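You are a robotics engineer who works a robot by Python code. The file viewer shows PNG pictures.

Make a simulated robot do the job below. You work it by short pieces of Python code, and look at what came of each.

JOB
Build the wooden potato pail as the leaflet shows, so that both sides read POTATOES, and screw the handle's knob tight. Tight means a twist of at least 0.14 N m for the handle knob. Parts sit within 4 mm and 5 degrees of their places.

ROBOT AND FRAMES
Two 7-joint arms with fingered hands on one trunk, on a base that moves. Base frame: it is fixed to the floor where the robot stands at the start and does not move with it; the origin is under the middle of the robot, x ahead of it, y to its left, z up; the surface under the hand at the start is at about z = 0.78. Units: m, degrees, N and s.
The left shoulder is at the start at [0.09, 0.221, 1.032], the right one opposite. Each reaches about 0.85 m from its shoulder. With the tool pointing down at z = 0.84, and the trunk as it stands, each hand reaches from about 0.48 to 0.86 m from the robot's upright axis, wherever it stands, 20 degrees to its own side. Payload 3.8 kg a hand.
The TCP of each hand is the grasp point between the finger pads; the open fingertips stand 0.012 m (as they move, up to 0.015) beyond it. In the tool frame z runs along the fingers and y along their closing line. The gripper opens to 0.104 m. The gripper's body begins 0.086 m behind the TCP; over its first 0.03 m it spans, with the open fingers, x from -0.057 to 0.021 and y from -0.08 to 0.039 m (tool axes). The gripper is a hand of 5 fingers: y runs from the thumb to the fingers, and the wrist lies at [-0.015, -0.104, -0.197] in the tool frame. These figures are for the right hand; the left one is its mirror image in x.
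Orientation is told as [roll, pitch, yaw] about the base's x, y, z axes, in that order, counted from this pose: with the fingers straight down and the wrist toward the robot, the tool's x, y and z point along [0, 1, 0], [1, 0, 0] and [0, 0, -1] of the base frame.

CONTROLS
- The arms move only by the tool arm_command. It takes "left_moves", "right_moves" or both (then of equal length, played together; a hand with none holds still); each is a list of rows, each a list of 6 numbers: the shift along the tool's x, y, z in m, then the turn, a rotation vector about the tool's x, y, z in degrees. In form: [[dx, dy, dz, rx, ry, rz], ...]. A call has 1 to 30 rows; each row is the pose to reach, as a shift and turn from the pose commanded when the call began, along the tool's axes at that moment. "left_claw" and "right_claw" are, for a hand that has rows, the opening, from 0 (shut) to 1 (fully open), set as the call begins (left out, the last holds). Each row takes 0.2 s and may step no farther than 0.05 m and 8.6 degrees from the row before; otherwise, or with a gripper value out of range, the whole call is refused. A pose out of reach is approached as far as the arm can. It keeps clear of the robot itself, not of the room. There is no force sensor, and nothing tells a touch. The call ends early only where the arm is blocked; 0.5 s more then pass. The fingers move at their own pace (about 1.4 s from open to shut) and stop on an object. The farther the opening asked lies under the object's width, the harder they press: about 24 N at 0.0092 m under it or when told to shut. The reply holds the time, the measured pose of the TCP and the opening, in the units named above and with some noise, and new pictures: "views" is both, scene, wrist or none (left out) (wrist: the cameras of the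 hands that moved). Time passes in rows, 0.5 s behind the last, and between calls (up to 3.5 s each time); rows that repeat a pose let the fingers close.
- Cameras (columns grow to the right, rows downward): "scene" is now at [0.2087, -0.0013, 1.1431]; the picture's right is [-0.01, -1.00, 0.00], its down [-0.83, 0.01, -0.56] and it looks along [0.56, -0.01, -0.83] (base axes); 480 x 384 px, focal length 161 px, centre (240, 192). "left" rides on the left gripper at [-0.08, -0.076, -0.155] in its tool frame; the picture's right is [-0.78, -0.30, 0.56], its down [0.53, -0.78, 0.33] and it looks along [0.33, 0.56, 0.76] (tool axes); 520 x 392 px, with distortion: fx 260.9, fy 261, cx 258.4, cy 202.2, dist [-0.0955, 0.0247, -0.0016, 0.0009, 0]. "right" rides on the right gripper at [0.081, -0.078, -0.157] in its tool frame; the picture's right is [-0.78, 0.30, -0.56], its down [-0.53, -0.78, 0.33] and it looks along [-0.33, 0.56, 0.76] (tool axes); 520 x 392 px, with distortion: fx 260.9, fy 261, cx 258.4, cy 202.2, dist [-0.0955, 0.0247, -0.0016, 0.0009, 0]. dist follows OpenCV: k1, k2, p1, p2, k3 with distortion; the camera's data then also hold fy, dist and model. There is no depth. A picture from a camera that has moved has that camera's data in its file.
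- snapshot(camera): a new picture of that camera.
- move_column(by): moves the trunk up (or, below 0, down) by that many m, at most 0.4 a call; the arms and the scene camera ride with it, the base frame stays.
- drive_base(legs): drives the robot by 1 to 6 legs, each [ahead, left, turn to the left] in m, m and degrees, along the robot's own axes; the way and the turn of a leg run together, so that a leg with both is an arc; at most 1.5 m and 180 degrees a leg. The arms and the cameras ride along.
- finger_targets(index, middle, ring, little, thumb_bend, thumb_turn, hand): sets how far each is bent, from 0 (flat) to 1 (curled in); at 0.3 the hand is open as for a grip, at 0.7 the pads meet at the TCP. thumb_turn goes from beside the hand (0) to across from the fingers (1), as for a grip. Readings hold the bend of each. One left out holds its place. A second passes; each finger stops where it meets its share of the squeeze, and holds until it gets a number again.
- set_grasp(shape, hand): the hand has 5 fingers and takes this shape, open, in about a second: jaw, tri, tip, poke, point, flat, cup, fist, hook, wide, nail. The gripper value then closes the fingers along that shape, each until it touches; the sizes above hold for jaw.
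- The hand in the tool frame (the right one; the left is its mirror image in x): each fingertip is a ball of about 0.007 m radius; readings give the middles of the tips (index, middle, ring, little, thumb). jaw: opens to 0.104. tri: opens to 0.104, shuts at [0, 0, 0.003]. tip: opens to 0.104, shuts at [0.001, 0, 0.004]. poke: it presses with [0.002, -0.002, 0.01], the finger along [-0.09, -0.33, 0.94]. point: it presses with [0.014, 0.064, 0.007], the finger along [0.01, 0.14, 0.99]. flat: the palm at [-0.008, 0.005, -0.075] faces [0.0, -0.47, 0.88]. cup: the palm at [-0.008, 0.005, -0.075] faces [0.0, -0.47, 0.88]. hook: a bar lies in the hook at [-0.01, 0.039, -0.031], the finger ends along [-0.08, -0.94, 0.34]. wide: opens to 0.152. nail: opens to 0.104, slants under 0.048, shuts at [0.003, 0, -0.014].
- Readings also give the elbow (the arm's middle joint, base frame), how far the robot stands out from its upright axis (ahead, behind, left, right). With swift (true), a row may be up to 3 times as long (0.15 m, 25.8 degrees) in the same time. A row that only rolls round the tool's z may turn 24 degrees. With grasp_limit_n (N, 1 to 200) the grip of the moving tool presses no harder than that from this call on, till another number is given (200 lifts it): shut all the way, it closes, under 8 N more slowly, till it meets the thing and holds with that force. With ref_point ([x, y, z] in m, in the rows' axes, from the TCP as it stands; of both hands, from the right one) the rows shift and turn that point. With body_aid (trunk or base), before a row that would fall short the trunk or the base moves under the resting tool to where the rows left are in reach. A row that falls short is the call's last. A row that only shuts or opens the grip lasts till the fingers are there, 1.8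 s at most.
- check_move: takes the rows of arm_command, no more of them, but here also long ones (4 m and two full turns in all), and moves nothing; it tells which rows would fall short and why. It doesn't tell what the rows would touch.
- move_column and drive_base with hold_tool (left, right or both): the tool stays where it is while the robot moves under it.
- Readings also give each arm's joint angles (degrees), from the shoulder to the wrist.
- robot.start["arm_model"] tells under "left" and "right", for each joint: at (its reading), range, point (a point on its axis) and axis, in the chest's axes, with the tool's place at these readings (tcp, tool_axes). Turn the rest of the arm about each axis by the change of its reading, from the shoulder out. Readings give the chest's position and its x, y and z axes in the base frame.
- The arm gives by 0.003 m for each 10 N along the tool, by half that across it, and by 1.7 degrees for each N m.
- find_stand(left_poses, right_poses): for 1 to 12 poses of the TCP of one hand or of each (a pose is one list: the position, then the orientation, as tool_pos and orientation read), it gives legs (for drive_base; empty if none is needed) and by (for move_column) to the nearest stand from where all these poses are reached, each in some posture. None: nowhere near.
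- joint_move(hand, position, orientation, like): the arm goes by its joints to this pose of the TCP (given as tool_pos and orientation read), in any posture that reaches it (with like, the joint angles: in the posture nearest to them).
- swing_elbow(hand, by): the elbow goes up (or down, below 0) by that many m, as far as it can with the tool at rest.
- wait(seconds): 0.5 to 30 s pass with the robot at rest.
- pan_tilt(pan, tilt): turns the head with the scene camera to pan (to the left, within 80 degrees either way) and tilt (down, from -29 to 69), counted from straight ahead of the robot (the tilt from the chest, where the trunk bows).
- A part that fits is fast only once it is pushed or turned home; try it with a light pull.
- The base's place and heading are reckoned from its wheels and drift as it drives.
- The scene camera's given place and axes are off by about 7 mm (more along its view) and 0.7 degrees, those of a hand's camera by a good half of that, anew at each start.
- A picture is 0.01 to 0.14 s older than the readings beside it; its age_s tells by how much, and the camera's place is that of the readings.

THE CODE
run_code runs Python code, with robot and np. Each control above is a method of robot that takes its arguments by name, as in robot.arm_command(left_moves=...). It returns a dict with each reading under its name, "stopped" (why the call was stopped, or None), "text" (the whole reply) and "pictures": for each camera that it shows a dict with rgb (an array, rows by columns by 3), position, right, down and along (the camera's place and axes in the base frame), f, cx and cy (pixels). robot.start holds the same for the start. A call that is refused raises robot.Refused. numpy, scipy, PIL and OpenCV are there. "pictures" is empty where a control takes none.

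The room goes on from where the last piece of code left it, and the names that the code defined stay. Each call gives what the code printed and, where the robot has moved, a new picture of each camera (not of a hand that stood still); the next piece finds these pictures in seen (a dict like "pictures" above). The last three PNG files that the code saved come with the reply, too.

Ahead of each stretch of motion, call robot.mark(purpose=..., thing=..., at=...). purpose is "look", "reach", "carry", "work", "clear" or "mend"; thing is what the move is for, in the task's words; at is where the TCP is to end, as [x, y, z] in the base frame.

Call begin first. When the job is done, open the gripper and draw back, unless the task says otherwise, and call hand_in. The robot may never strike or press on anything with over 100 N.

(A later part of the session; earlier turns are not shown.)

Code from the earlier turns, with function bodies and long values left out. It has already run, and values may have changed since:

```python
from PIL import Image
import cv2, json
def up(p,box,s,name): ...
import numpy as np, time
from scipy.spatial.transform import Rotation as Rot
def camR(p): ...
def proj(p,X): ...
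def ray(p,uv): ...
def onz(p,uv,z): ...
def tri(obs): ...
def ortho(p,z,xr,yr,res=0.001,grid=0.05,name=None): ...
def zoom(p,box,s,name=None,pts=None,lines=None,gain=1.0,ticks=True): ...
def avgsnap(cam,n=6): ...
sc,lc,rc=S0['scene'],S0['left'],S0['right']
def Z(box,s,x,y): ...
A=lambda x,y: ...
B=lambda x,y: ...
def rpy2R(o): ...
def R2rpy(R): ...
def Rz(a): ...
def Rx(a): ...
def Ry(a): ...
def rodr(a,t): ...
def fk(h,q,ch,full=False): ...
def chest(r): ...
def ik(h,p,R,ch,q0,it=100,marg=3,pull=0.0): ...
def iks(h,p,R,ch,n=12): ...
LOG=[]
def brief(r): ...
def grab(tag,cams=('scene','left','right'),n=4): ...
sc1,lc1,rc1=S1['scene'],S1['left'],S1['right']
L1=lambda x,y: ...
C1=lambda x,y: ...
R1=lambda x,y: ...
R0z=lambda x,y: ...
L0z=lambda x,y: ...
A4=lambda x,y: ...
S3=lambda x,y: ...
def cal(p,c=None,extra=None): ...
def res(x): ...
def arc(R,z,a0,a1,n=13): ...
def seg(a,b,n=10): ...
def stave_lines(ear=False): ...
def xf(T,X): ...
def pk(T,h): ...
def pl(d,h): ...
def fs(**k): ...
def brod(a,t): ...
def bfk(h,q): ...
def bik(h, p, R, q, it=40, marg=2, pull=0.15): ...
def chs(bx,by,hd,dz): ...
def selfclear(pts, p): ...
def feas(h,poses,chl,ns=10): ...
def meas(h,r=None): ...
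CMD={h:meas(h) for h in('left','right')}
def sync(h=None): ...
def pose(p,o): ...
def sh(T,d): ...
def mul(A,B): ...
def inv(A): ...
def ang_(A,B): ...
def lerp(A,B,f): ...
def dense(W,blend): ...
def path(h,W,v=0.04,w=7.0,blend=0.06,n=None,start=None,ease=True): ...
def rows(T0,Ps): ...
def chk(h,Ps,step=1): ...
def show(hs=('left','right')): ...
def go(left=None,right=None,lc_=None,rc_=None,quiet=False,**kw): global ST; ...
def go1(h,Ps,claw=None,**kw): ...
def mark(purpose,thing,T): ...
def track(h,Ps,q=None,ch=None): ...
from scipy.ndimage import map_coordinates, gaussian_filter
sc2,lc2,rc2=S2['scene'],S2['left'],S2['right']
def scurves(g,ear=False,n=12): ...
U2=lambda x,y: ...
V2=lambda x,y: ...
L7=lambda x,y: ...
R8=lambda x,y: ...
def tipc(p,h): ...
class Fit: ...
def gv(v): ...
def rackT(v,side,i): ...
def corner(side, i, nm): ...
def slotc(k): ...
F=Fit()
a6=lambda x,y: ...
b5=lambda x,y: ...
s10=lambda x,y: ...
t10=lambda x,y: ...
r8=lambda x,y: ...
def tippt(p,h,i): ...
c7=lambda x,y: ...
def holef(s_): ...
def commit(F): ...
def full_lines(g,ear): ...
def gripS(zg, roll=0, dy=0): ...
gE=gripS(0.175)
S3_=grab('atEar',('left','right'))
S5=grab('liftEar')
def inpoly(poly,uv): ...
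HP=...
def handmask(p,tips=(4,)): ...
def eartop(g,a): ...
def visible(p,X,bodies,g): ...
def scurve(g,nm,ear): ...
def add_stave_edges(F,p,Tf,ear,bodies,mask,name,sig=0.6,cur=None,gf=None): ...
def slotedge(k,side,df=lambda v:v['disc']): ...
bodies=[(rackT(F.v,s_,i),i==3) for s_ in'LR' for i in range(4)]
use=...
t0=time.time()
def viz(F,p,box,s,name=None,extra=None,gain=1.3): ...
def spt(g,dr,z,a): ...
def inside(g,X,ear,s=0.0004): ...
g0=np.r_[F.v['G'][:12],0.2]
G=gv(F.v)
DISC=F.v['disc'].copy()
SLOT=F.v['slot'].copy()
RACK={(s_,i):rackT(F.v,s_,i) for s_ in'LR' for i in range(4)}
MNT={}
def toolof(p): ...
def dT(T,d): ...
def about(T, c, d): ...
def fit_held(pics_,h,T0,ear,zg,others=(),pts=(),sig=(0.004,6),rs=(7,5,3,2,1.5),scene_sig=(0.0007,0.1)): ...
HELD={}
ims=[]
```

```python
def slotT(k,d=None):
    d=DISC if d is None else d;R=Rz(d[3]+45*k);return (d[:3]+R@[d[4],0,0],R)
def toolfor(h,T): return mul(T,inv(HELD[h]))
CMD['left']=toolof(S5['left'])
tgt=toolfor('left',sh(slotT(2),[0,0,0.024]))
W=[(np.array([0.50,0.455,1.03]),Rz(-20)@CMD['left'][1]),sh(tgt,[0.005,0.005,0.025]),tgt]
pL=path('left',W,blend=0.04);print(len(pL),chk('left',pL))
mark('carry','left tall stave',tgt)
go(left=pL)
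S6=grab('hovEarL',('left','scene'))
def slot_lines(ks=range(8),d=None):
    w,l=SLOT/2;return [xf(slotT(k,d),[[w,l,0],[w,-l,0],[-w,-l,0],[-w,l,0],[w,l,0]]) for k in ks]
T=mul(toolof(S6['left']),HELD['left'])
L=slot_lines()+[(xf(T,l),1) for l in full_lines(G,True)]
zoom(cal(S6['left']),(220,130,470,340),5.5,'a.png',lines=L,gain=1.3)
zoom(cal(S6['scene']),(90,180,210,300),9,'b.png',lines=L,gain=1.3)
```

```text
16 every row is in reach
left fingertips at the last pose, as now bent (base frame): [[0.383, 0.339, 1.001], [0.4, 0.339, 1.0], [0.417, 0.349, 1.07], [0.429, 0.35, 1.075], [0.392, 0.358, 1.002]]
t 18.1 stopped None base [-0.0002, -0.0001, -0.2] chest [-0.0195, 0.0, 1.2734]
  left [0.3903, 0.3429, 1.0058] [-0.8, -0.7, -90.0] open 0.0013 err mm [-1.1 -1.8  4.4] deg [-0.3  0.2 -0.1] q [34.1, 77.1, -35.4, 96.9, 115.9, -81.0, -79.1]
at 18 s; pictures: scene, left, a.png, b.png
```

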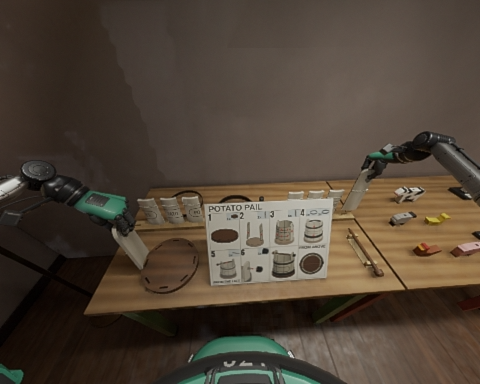

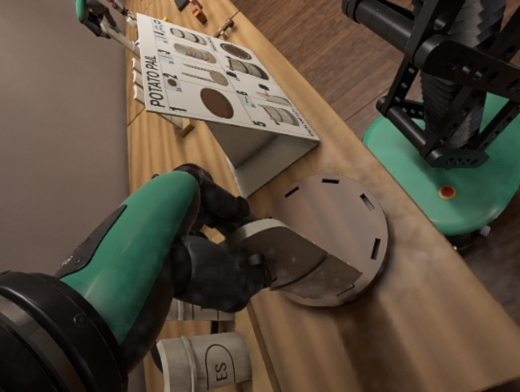

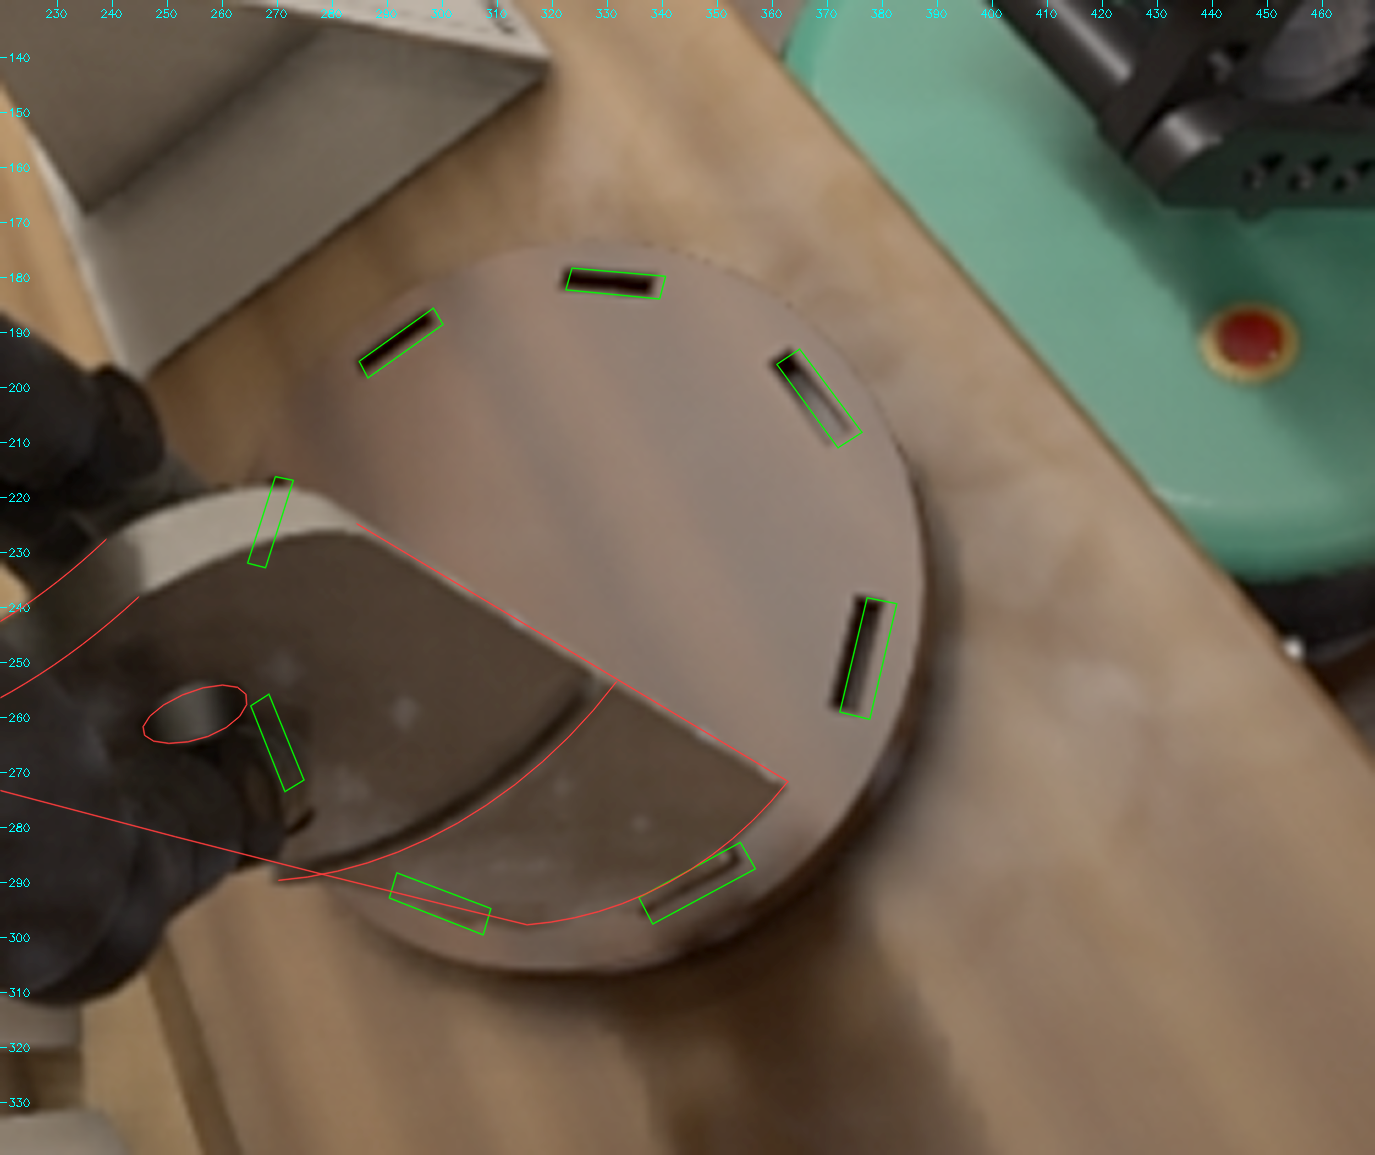

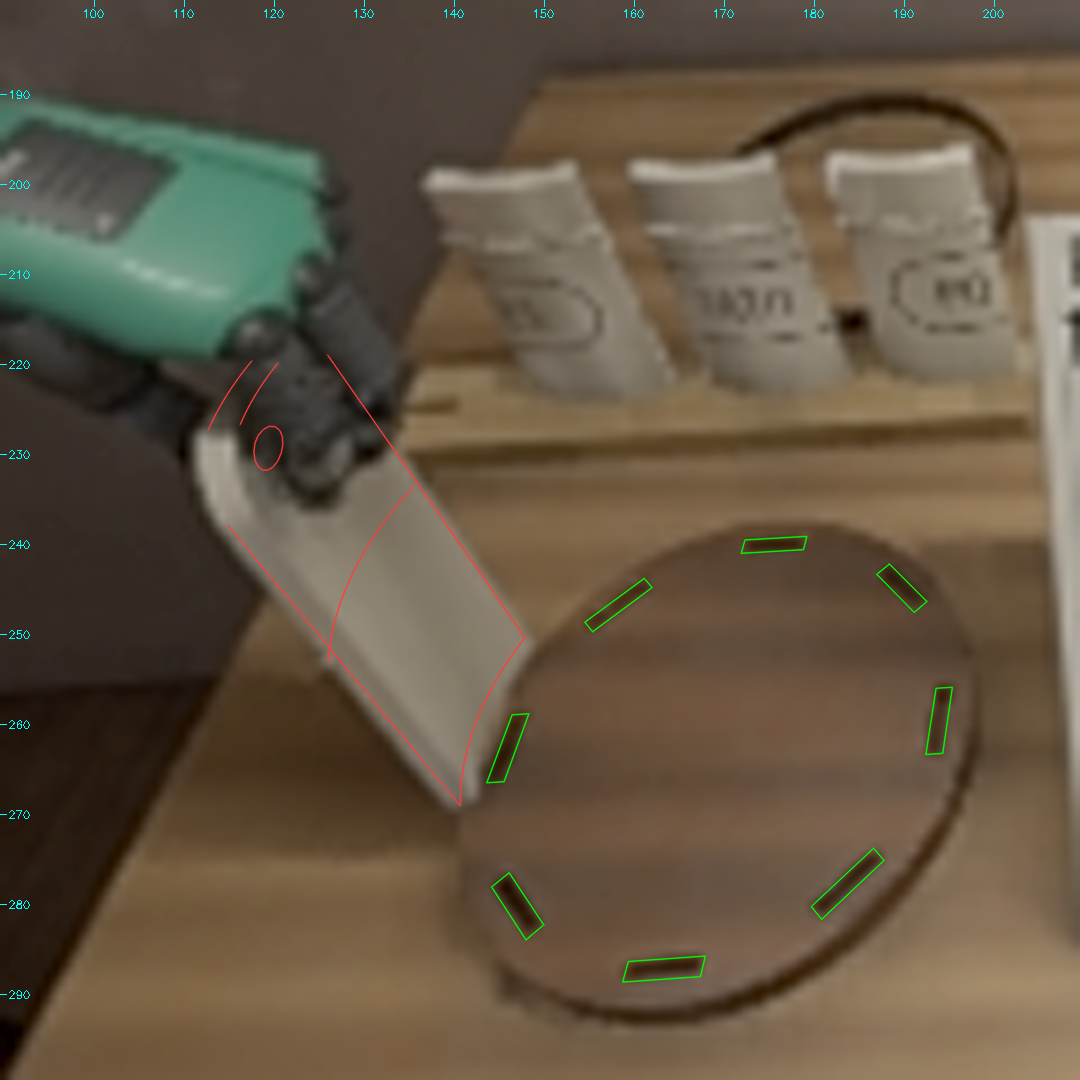

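```python
def add_slots(F,p,ks,bodies=(),df=lambda v:v['disc'],sig=0.6):
    q=F.cam(p);m=handmask(p,(0,1,4))
    for k in ks:
        for sd_ in range(4):
            fn=slotedge(k,sd_,df);X=fn(F.v);vis=np.ones(len(X),bool)
            for d in([0,0,0],[.003,0,0],[-.003,0,0],[0,.003,0],[0,-.003,0]):vis&=visible(q,X+d,bodies,G)
            if vis.any():F.edge(p,fn,sig,'slot',pol=1,mask=(lambda vis:lambda uv:vis&m(uv))(vis))
p=S6['left'];T=mul(toolof(p),HELD['left'])
add_slots(F,p,range(8),[(T,True)])
add_stave_edges(F,p,lambda v:rackT(v,'L',2),False,[(rackT(F.v,'L',2),False)],handmask(p),'L2',sig=0.8)
zoom(p,(120,0,340,210),6,'b.png',gain=1.2,pts=proj(F.cam(p),np.array([F.v['P_'+k] for k in('leafTL','leafBL','leafBR','leafTR','leafback','oneb','two')])))
for r_ in(3,2,1.5):F.search(r_);F.solve(2)
F.rep(['cal_scene','cal_left','cal_right','disc','slot','G','rackL',F.pic(p)],2)
viz(F,p,(130,160,400,392),5,'a.png')
```

```text
rms 0.48 med 0.23
cal_scene [-4.3 -3.7 -0.2] [-0.77  0.17  0.43] [-0.0017 -0.0016 -0.4816 -0.5926] sd [1.2 1.3 1.7]
cal_left [ -0.7  -6.8 -10.6] [-0.33  0.29  0.24] [ 0.0007  0.0007 -0.7676 -1.2018] sd [0.6 0.6 1.1]
cal_right [-2.4  1.3  3.4] [ 0.13  0.25 -0.41] [ 0.0066  0.0006  0.0428 -0.4691] sd [0.6 0.6 1.3]
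disc [0.3941 0.2657 0.8006 2.4253 0.0905] sd [0.0005 0.0004 0.0013 0.0874 0.0001]
slot [0.007  0.0289] sd [0.0001 0.0002]
G [ 0.0948  0.0089  0.0507 21.8261  0.1484  0.1144  0.003   0.2179  0.1897  0.007   0.0348  2.4052  0.2081] sd [0.0005 0.0001 0.0018 0.133  0.0005 0.0199 0.002  0.0007 0.001  0.002  0.0024 0.1334 0.0333]
rackL [0.5813 0.2005 0.8003 2.4617] sd [0.0009 0.0005 0.0013 0.1224]
pic_hovEarL_left [ 0.1 -0.  -0.6] [-0.02  0.01 -0.02] [] sd [0.4 0.5 0.4]
  bad leafTR start scene [-2.3 -0.1]
at 18 s; pictures: b.png, a.png
```

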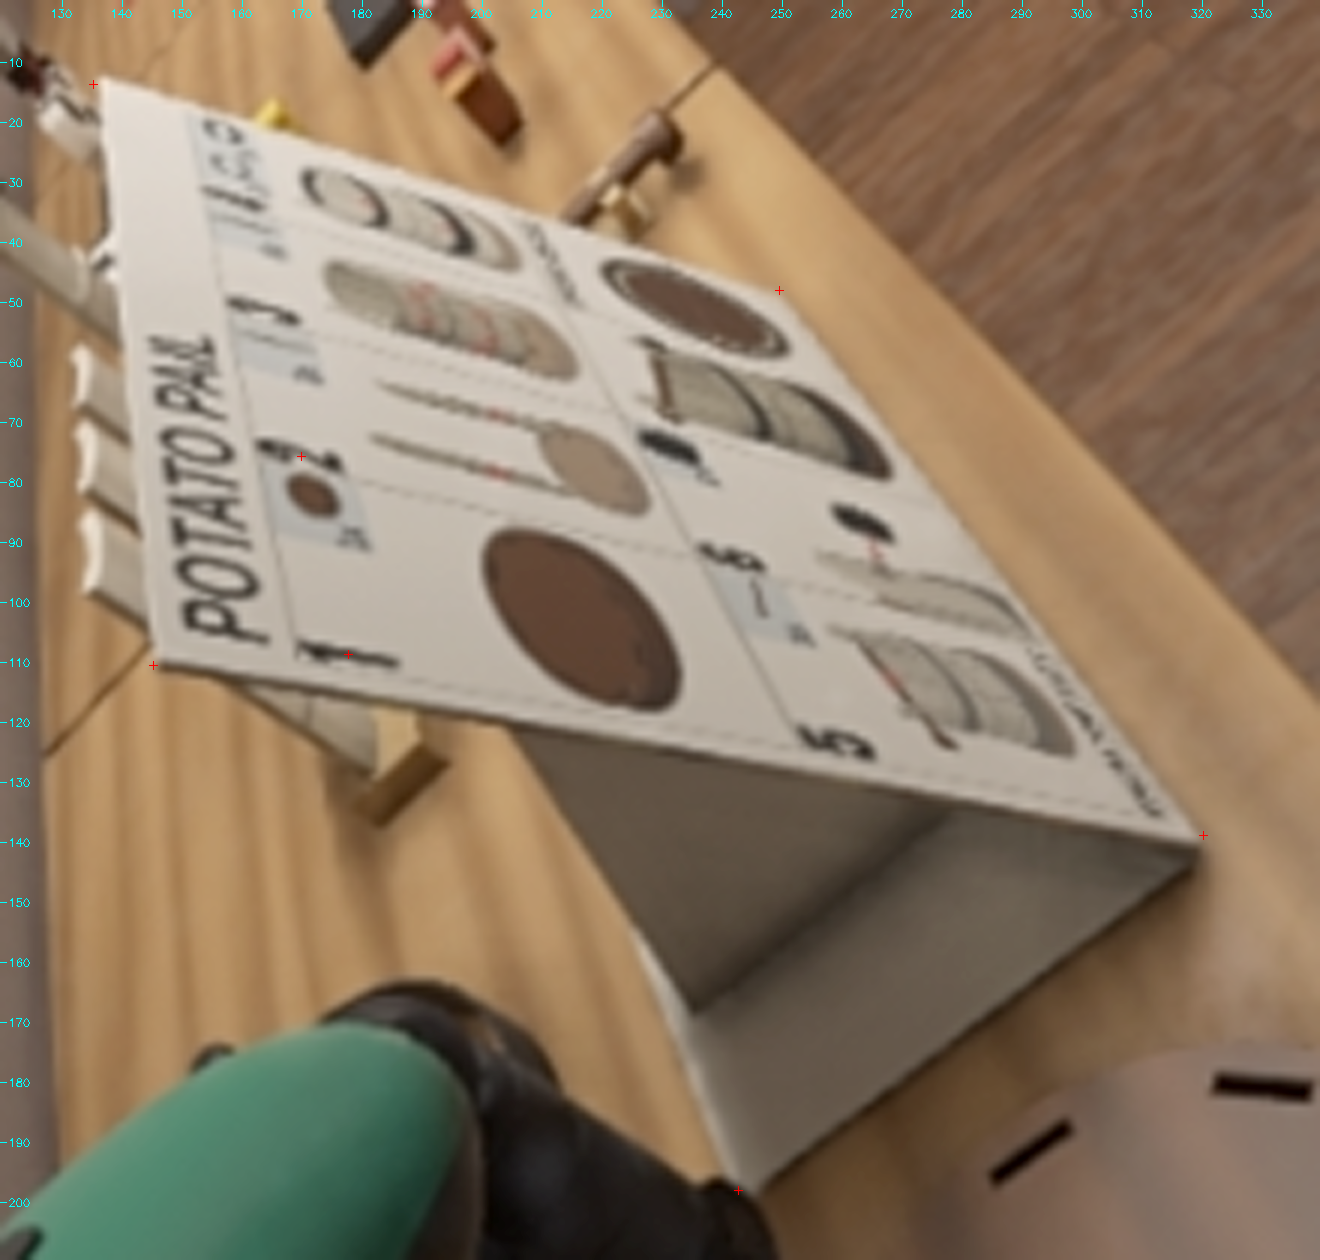

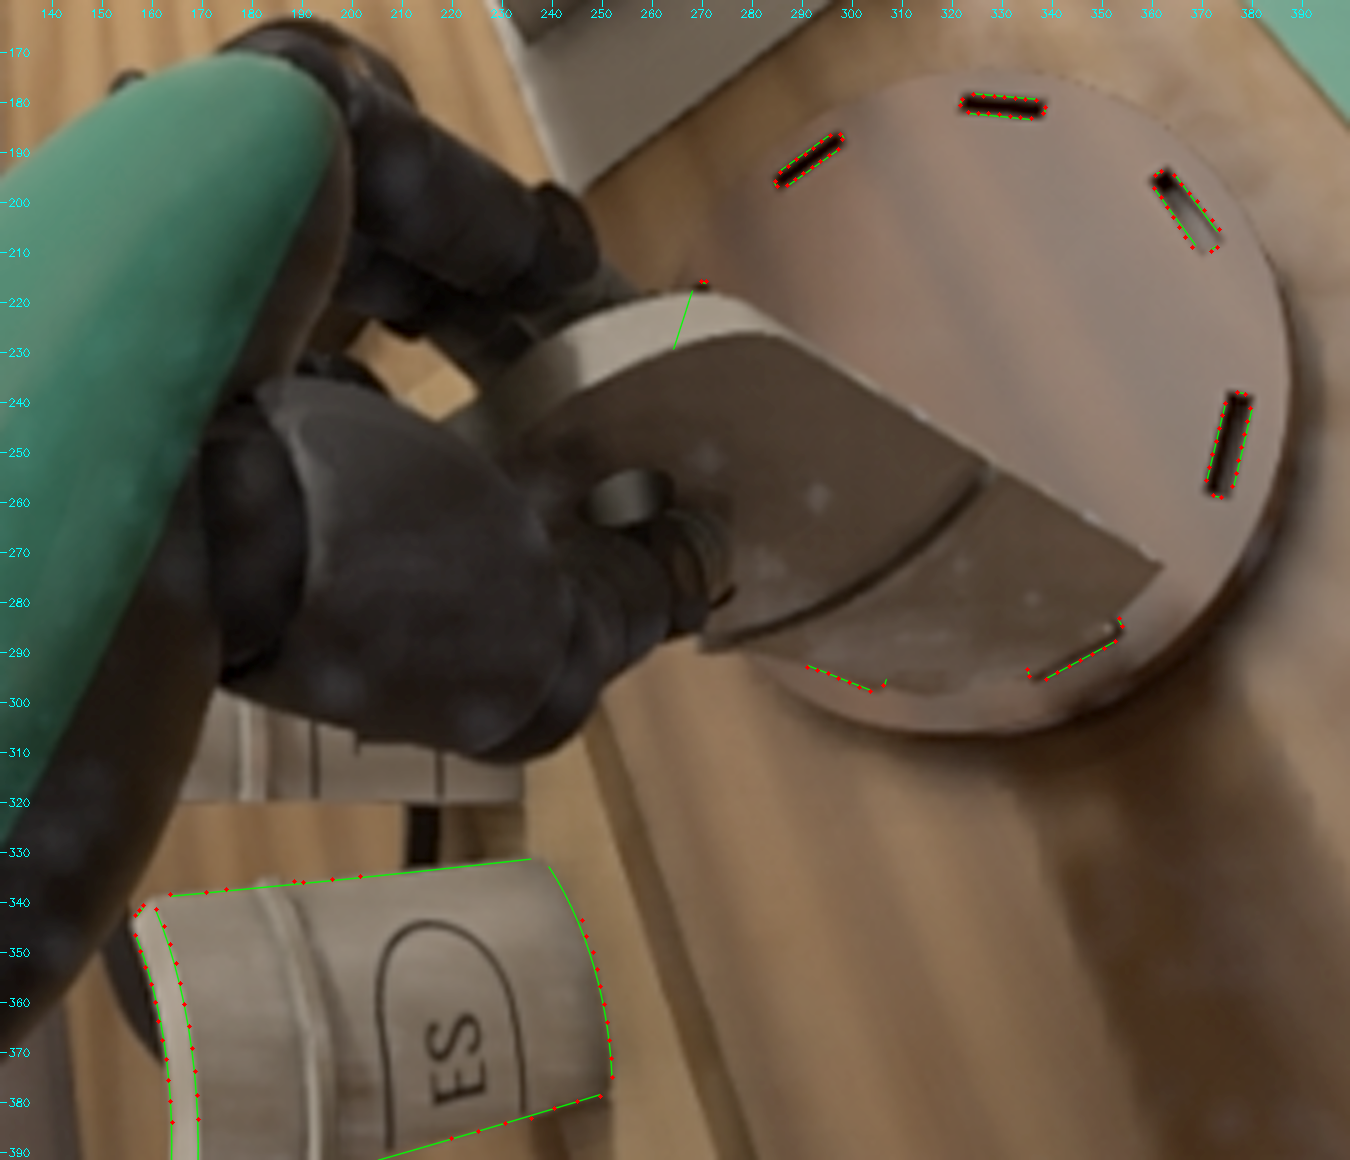

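```python
def commitF():
    global G,DISC,SLOT,RACK
    commit(F);G=gv(F.v);DISC=F.v['disc'].copy();SLOT=F.v['slot'].copy();RACK={(s_,i):rackT(F.v,s_,i) for s_ in'LR' for i in range(4)}
commitF()
PLACED={}
def hand_caps(st,h,T=None):
    # rough capsules of hand and arm, world frame
    T=T or meas(h,st);m=1 if h=='right' else -1;ft=np.array(st[h+'_fingertips']);M=np.array([m,1,1.])
    C_=[(ft[i],np.array([m*x,0.035,-0.06]),0.012) for i,x in enumerate((0.012,-0.008,-0.027,-0.045))]+[(ft[4],np.array([0.005*m,-0.05,-0.045]),0.014),(np.array([0.005*m,-0.05,-0.045]),np.array([0,-0.04,-0.1]),0.022)]
    C_+=[(M*[x,0.025,-0.075],M*[x*.7-.005,-0.05,-0.13],0.022) for x in(0.005,-0.018,-0.04)]+[(M*[-.015,-.05,-.13],M*[-.015,-.135,-.24],0.045),(M*[0.081,-0.078,-0.157],M*[0.09,-0.095,-0.18],0.026),(M*[0.08,-0.09,-0.18],M*[0,-.1,-.19],0.012)]
    out=[(xf(T,a),xf(T,b),r) for a,b,r in C_]
    pts=fk(h,st[h+'_joint angles'],chest(st),True)[2]
    return out+[(pts[3],pts[5],0.055),(pts[1],pts[3],0.06)]
def scenemask(p,hands=('left','right')):
    q=cal(p);cs=[]
    for h in hands:
        for a,b,r in hand_caps(p['st'],h):
            X=np.linspace(a,b,10);z=(X-q['position'])@q['along'];X=X[z>0.03];z=z[z>0.03]
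            cs+=list(zip(proj(q,X),1.25*r*q['f']/z+1.5))
    c=np.array([a for a,b in cs]);r=np.array([b for a,b in cs])
    return lambda uv:(np.linalg.norm(uv[:,None]-c[None],axis=2)>r).all(1)
def add_slots(F,p,ks,bodies=(),df=lambda v:v['disc'],sig=0.6):
    q=F.cam(p);m=scenemask(p) if p['cam']=='scene' else handmask(p,(0,1,4))
    for k in ks:
        for sd_ in range(4):
            fn=slotedge(k,sd_,df);X=fn(F.v);vis=np.ones(len(X),bool);e=.003 if p['cam']!='scene' else .006
            for d in([0,0,0],[e,0,0],[-e,0,0],[0,e,0],[0,-e,0]):vis&=visible(q,X+d,bodies,G)
            if vis.any():F.edge(p,fn,sig,'slot',pol=1,mask=(lambda vis:lambda uv:vis&m(uv))(vis))
def rel(S,h,k,ear,zg,dsig=(0.001,0.3),hsig=(0.002,2),rs=(3,2,1.5),name='a.png',usescene=True,pts=(),placed=True):
    global DISC
    p=S[h];Tt=toolof(p);T0=mul(Tt,HELD[h]);f=Fit()
    f.add('d',np.zeros(6),np.r_[[hsig[0]]*3,[np.radians(hsig[1])]*3]);f.add('disc',DISC,[dsig[0],dsig[0],0.0005,dsig[1],1e-6]);f.add('slot',SLOT,1e-6)
    for j in PLACED:f.add('pl%d'%j,PLACED[j].get('d',np.zeros(6)),np.r_[[.0004]*3,np.radians([.4,.7,.7])],prior=np.zeros(6))
    Tf=lambda v:about(T0,[0,0,zg],v['d']);Pf=lambda j:lambda v:dT(slotT(j,v['disc']),v['pl%d'%j])
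    ps=[p]+([S['scene']] if usescene and 'scene' in S else [])
    for q in ps:f.pic(q,(0.0005,0.08))
    for q,X,uv in pts:f.pt(q,(lambda X:lambda v:xf(Tf(v),X))(X),uv,1.0)
    if pts:f.solve(3)
    for r_ in rs:
        f.terms=[t for t in f.terms if t['kind']!='e'];bod=[(Tf(f.v),ear)]+[(Pf(j)(f.v),PLACED[j]['ear']) for j in PLACED]
        for q in ps:
            s_=q['cam']=='scene';m=scenemask(q) if s_ else handmask(q)
            add_stave_edges(f,q,Tf,ear,bod,m,'held',sig=0.6,gf=lambda v:G,cur=['bot','ibot','oA','oB','iA','iB','to','ti']+([] if ear else['tA','tB']))
            add_slots(f,q,[j for j in range(8) if j not in PLACED],bod)
            if placed:
                for j in PLACED:add_stave_edges(f,q,Pf(j),PLACED[j]['ear'],bod,m if s_ else handmask(q,(0,1,4)),'pl',sig=0.9,gf=lambda v:G,cur=['bot','ibot','to','ti']+([] if (j+1)%8 in PLACED else['oB','iB'])+([] if (j-1)%8 in PLACED else['oA','iA']))
        f.search(r_);f.solve(2)
    e=f.v[f.pic(p)];q0=cal(p);q1=f.cam(p);C0=(q0['position'],camR(q0).T);C1=(q1['position'],camR(q1).T)
    Tt2=mul(mul(C1,inv(C0)),Tt);T=Tf(f.v);old=HELD[h];HELD[h]=mul(inv(Tt2),T);dd=f.v['disc']-DISC;DISC=f.v['disc'].copy();CMD[h]=Tt2
    E=mul(inv(slotT(k)),T);ch=mul(inv(old),HELD[h])
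    print(f'in slot frame (out,tang,up) mm {np.round(E[0]*1e3,1)} deg {np.round(np.degrees(Rot.from_matrix(E[1]).as_rotvec()),1)} | shift in hand {np.round(ch[0]*1e3,1)} {np.round(np.degrees(Rot.from_matrix(ch[1]).as_rotvec()),1)} | disc moved {np.round(dd[:3]*1e3,1)} {dd[3]:.2f} | rms {f.rms:.2f} med {f.med:.2f} sd {np.round(f.sd["d"][:3]*1e3,1)}')
    for j in PLACED:print('   placed',j,np.round(f.v['pl%d'%j][:3]*1e3,1),np.round(np.degrees(f.v['pl%d'%j][3:]),1),end='')
    print()
    if name:
        im=viz(f,p,(190,150,430,340) if h=='left' else (90,150,330,340),4)
        if len(ps)>1:
            c=proj(cal(ps[1]),[DISC[0],DISC[1],0.88]);x0=int(np.clip(c[0]-47,0,480-95));y0=int(np.clip(c[1]-47,0,384-95));im=np.hstack([im,viz(f,ps[1],(x0,y0,x0+95,y0+95),8)])
        Image.fromarray(im).save(name)
    return E,f
E,f=rel(S6,'left',2,True,0.172)
```

```text
in slot frame (out,tang,up) mm [ 1.   0.  26.9] deg [ 0.  -0.4 -0.6] | shift in hand [ 2.  -0.9  1. ] [-0.1 -0.7 -0.5] | disc moved [ 0.4 -0.1  0.2] -0.10 | rms 0.68 med 0.38 sd [0.5 0.5 0.8]
at 18 s; pictures: a.png
```

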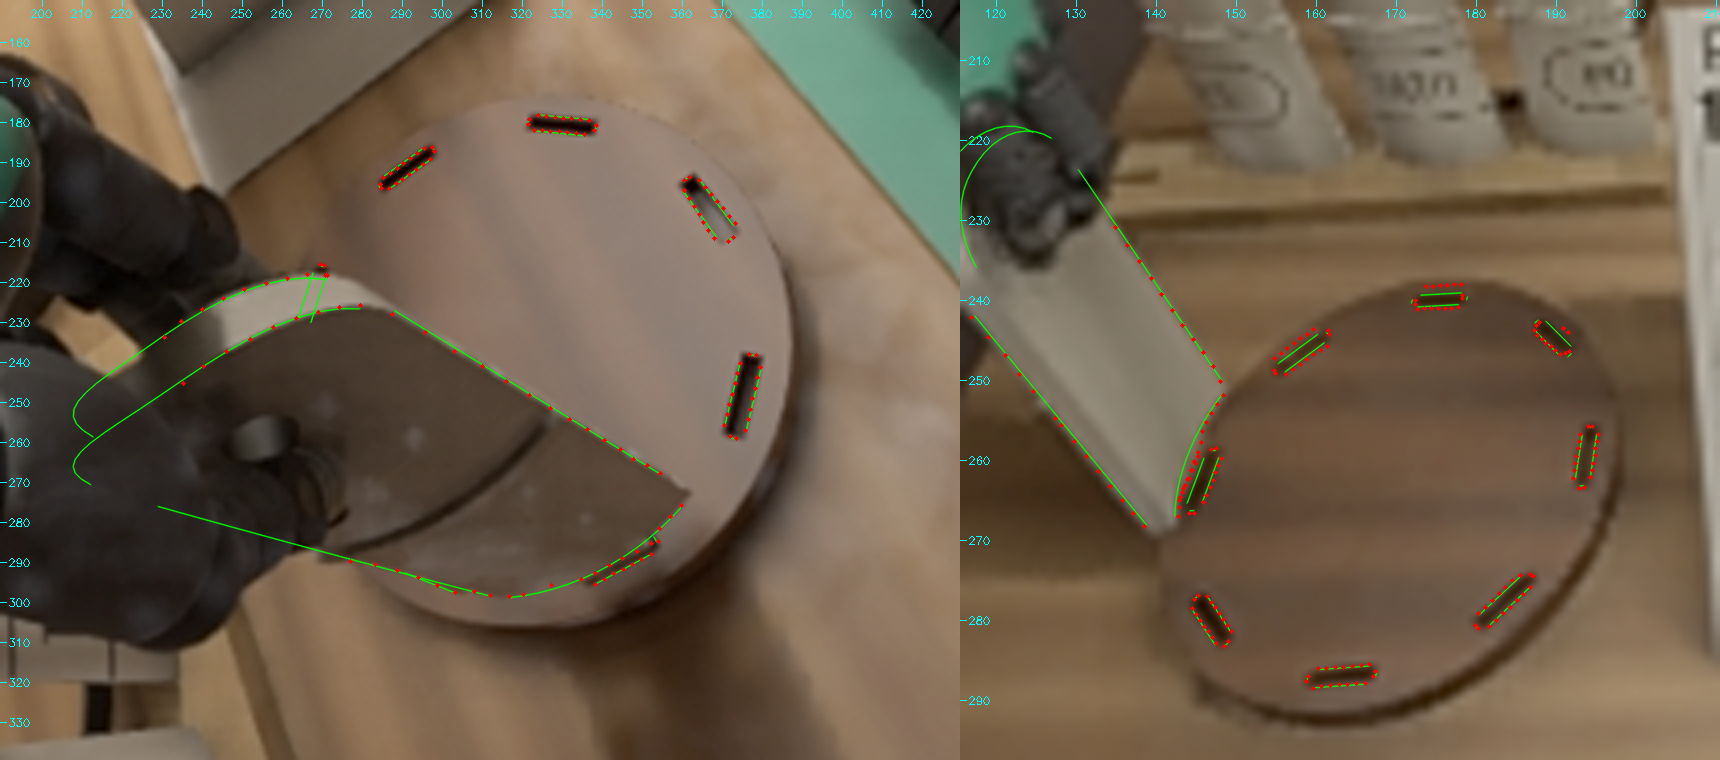

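```python
_search=Fit.search
def search2(s,rng_=3.0):
    val=[t for t in s.terms if t['kind']=='e' and t['pol']==2]
    for t in val:t['kind']='x'
    _search(s,rng_)
    for t in val:
        t['kind']='e';p=t['p'];uv=proj(s.cam(p),t['fn'](s.v));d=np.gradient(uv,axis=0);d/=np.linalg.norm(d,axis=1)[:,None]+1e-9;n=np.c_[-d[:,1],d[:,0]]
        if 'flt' not in p:p['flt']=gaussian_filter(p['rgb'].astype(float),(0.5,0.5,0))
        o=np.arange(-rng_-1.5,rng_+1.51,0.125);Q=uv[:,None]+o[None,:,None]*n[:,None];I=map_coordinates(p['flt'].mean(2),[Q[...,1],Q[...,0]],order=3,mode='nearest')
        g=(I[:,24:]+I[:,:-24])/2-I[:,12:-12];oo=o[12:-12];Ic=I[:,12:-12];i=np.where(g>t['thr']*0.7,Ic,1e3).argmin(1);ok=(i>0)&(i<len(oo)-1)&(g[np.arange(len(i)),i]>t['thr'])
        if t['mask'] is not None:ok&=t['mask'](uv)
        t['uv']=uv+oo[i][:,None]*n;t['n']=n;t['ok']=ok
Fit.search=search2
def add_slots(F,p,ks,bodies=(),df=lambda v:v['disc'],sig=0.6):
    q=F.cam(p);s_=p['cam']=='scene';m=scenemask(p) if s_ else handmask(p,(0,1,4))
    for k in ks:
        fns=[(slotedge(k,i,df),1) for i in((2,3) if s_ else range(4))]
        if s_:fns.append(((lambda k:lambda v:(slotedge(k,0,df)(v)+slotedge(k,1,df)(v)[::-1])/2)(k),2))
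        for fn,pol in fns:
            X=fn(F.v);vis=np.ones(len(X),bool);e=.008 if s_ else .003
            for d in([0,0,0],[e,0,0],[-e,0,0],[0,e,0],[0,-e,0]):vis&=visible(q,X+d,bodies,G)
            if vis.any():F.edge(p,fn,sig*(0.7 if pol==2 else 1),'slot',pol=pol,mask=(lambda vis:lambda uv:vis&m(uv))(vis))
_scurve=scurve
def scurve(g,nm,ear):
    if nm in('bot','ibot'):
        u=np.r_[np.linspace(-.93,-.58,7),np.linspace(.58,.93,7)]*g['al'];return spt(g,0 if nm=='bot' else -g['th'],0,u)
    return _scurve(g,nm,ear)
E,f=rel(S6,'left',2,True,0.172,name=None)
tgt=toolfor('left',sh(slotT(2),[0,0,0.007]))
mark('carry','left tall stave',tgt)
go(left=path('left',[toolfor('left',sh(slotT(2),[0,0,0.019])),tgt],v=0.005,blend=0.003))
S7=grab('inEarL',('left','scene'))
E,f=rel(S7,'left',2,True,0.172)
```

```text
in slot frame (out,tang,up) mm [ 0.8  0.1 27.7] deg [-0.  -0.2 -0.6] | shift in hand [-0.2 -0.   0.9] [-0.   0.2 -0.1] | disc moved [ 0.1 -0.1  0.1] -0.04 | rms 0.50 med 0.30 sd [0.5 0.5 0.7]

t 19.8 stopped None base [-0.0002, -0.0001, -0.2] chest [-0.021, -0.0016, 1.2745]
  left [0.393, 0.3429, 0.9917] [-0.2, -0.7, -89.4] open 0.0016 err mm [1.2 0.  7.6] deg [ 0.2 -0.5  0.1] q [32.8, 76.4, -35.8, 96.0, 115.2, -79.2, -80.2]
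in slot frame (out,tang,up) mm [ 3.1 -2.9 15.9] deg [-0.1 -1.2 -0.1] | shift in hand [2.6 0.5 1.4] [ 0.4 -1.  -0.1] | disc moved [-0.5  0.  -0. ] 0.08 | rms 0.45 med 0.30 sd [0.5 0.5 0.7]
at 20 s; pictures: scene, left, a.png
```

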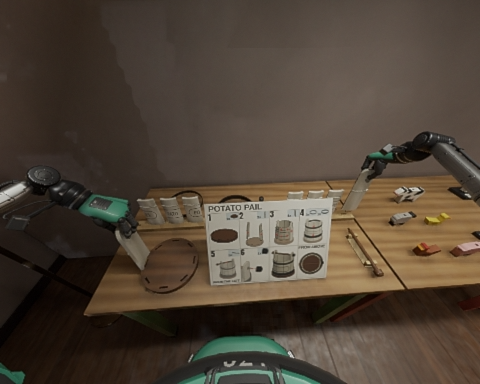

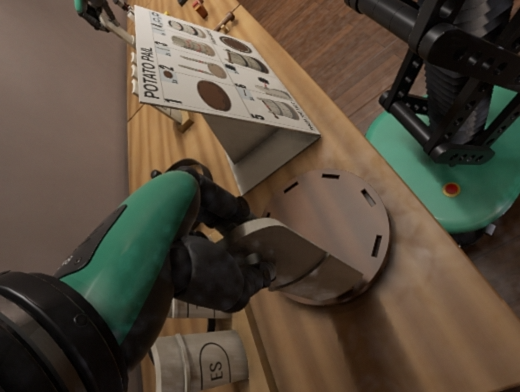

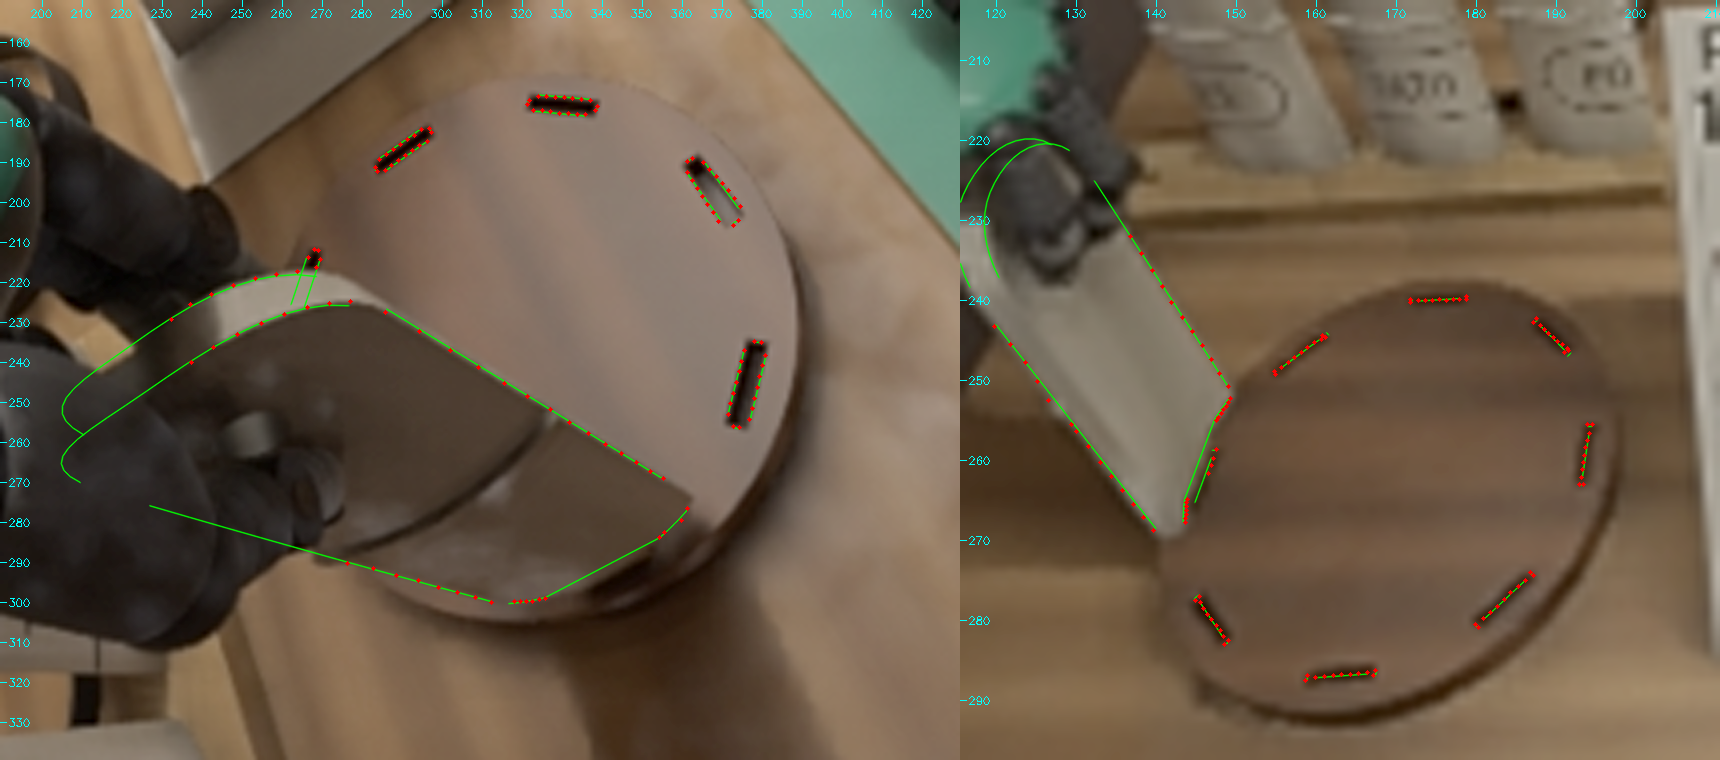

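```python
def derr(A,B): return np.round((A[0]-B[0])*1e3,1),np.round(np.degrees(Rot.from_matrix(A[1]@B[1].T).as_rotvec()),2)
print('cam-tool vs cmd',derr(toolof(S7['left']),tgt),'fit',derr(CMD['left'],tgt),'reading',derr(meas('left'),tgt))
CMD['left']=tgt
tgt=sh(tgt,[0,0,0.013])
mark('mend','left tall stave',tgt)
go(left=path('left',[tgt],v=0.006))
S8=grab('hov2EarL',('left','scene'))
E,f=rel(S8,'left',2,True,0.172)
print('cam-tool vs cmd',derr(toolof(S8['left']),tgt),'fit',derr(CMD['left'],tgt),'reading',derr(meas('left'),tgt))
zoom(S8['left'],(300,255,390,320),12,'b.png',gain=1.5)
```

```text
cam-tool vs cmd (array([1.2, 0. , 7.4]), array([ 0.23, -0.36,  0.01])) fit (array([1.4, 0.1, 7.4]), array([ 0.19, -0.42,  0.06])) reading (array([1.2, 0. , 7.6]), array([ 0.25, -0.53,  0.07]))
t 21.4 stopped None base [-0.0002, -0.0001, -0.2] chest [-0.0203, 0.0002, 1.2734]
  left [0.392, 0.3434, 0.9977] [-0.7, -0.5, -89.5] open 0.0015 err mm [0.2 0.5 0.6] deg [ 0.4 -0.  -0. ] q [33.0, 76.9, -35.5, 96.6, 115.6, -79.8, -79.4]
in slot frame (out,tang,up) mm [ 2.2 -0.1 19.7] deg [ 0.  -0.6  0.9] | shift in hand [-1.6 -0.4 -0.8] [-0.3  0.6  1. ] | disc moved [ 0.2 -0.1  0. ] -0.11 | rms 0.49 med 0.30 sd [0.5 0.5 0.7]

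cam-tool vs cmd (array([-0.3,  0.5, -1. ]), array([ 0.24,  0.02, -0.1 ])) fit (array([-0.2,  0.6, -1. ]), array([ 0.21, -0.02, -0.08])) reading (array([0.2, 0.5, 0.6]), array([ 0.44, -0.02, -0.03]))
at 21 s; pictures: scene, left, a.png, b.png
```

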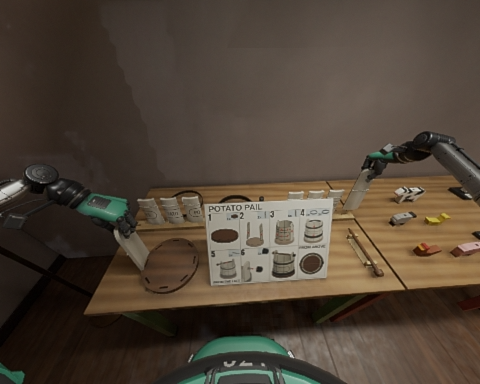

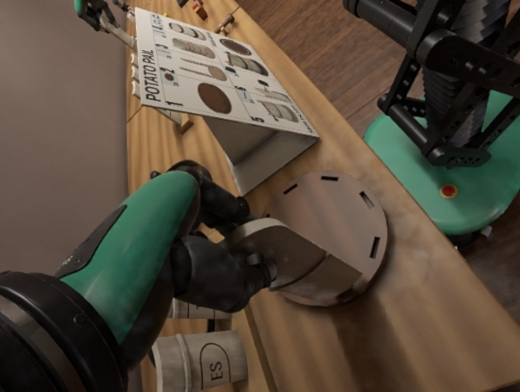

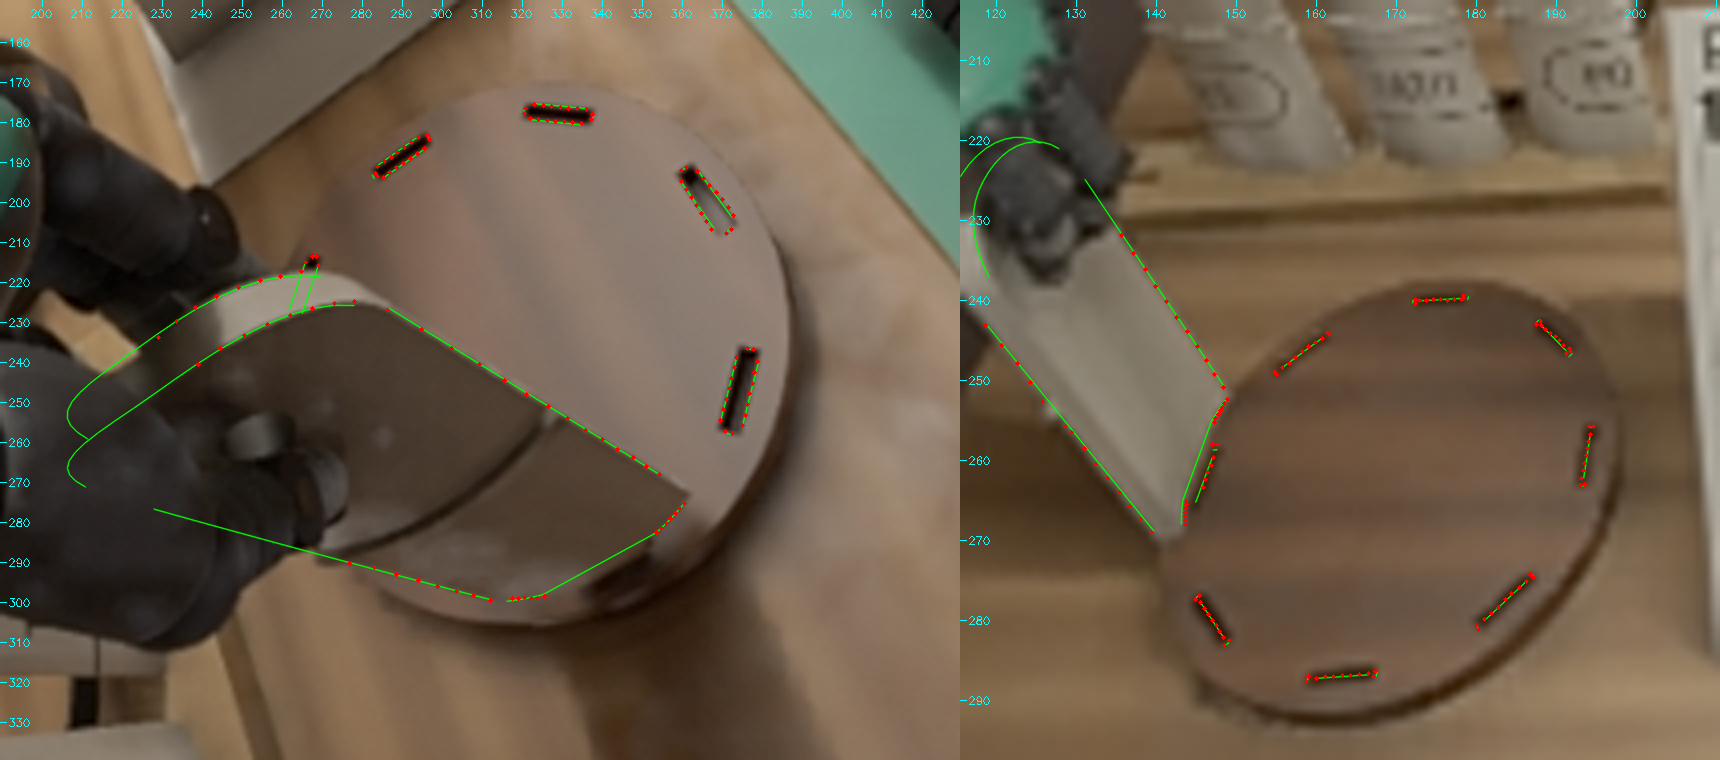

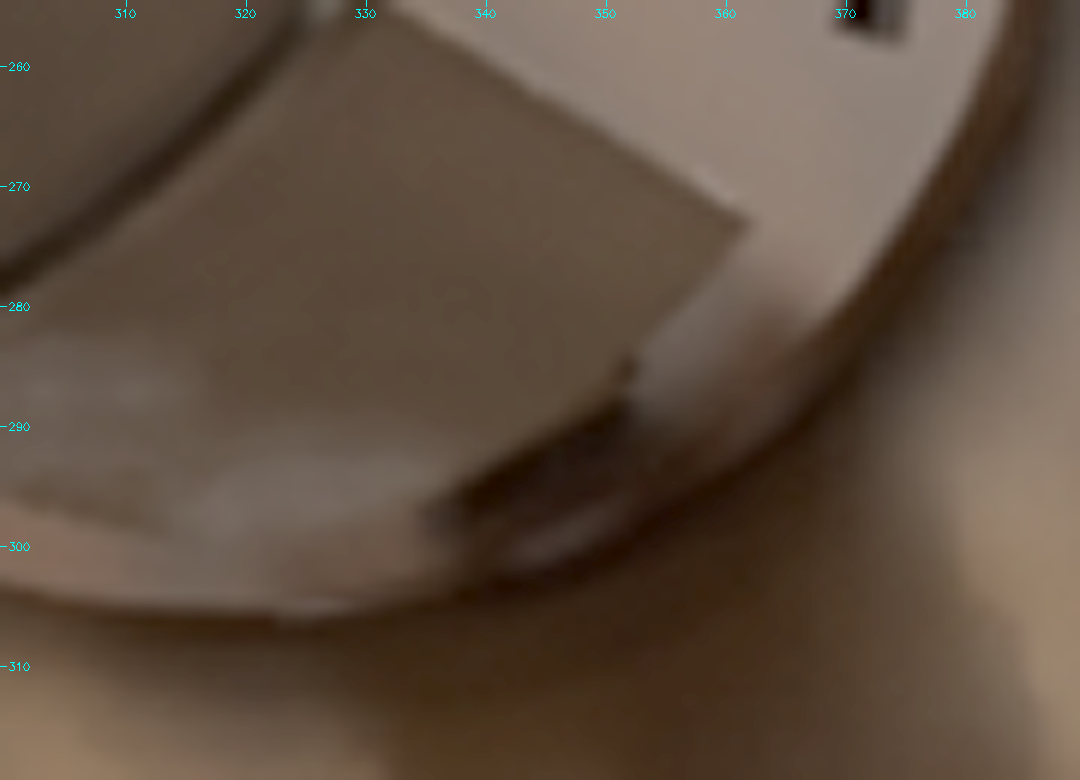

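```python
w,l=SLOT/2;rect=np.array([[w,l,0],[w,-l,0],[-w,-l,0],[-w,l,0],[w,l,0]])
a=zoom(F.cam(S5['right']),(135,255,205,305),14,lines=[xf(RACK['R',3],rect)],gain=1.2)
T=mul(CMD['left'],HELD['left']);q=f.cam(S8['left'])
ten=lambda z:np.array([[.003,.013,z],[.003,-.013,z]])
b=zoom(q,(305,260,375,310),14,lines=[xf(slotT(2),rect),(xf(T,ten(-0.015)),1),(xf(T,spt(G,0,0,np.linspace(-G['al'],G['al'],15))),2)],gain=1.6)
Image.fromarray(np.vstack([a,b])).save('a.png')
a=zoom(F.cam(S5['left']),(305,255,375,305),14,lines=[xf(RACK['L',3],rect)],gain=1.2)
b=zoom(f.cam(S8['scene']),(115,215,165,275),14,lines=[xf(RACK['L',3],rect),xf(slotT(2),rect)],gain=1.4)
Image.fromarray(a).save('b.png');Image.fromarray(b).save('c.png')
```

```text
at 21 s; pictures: a.png, b.png, c.png
```

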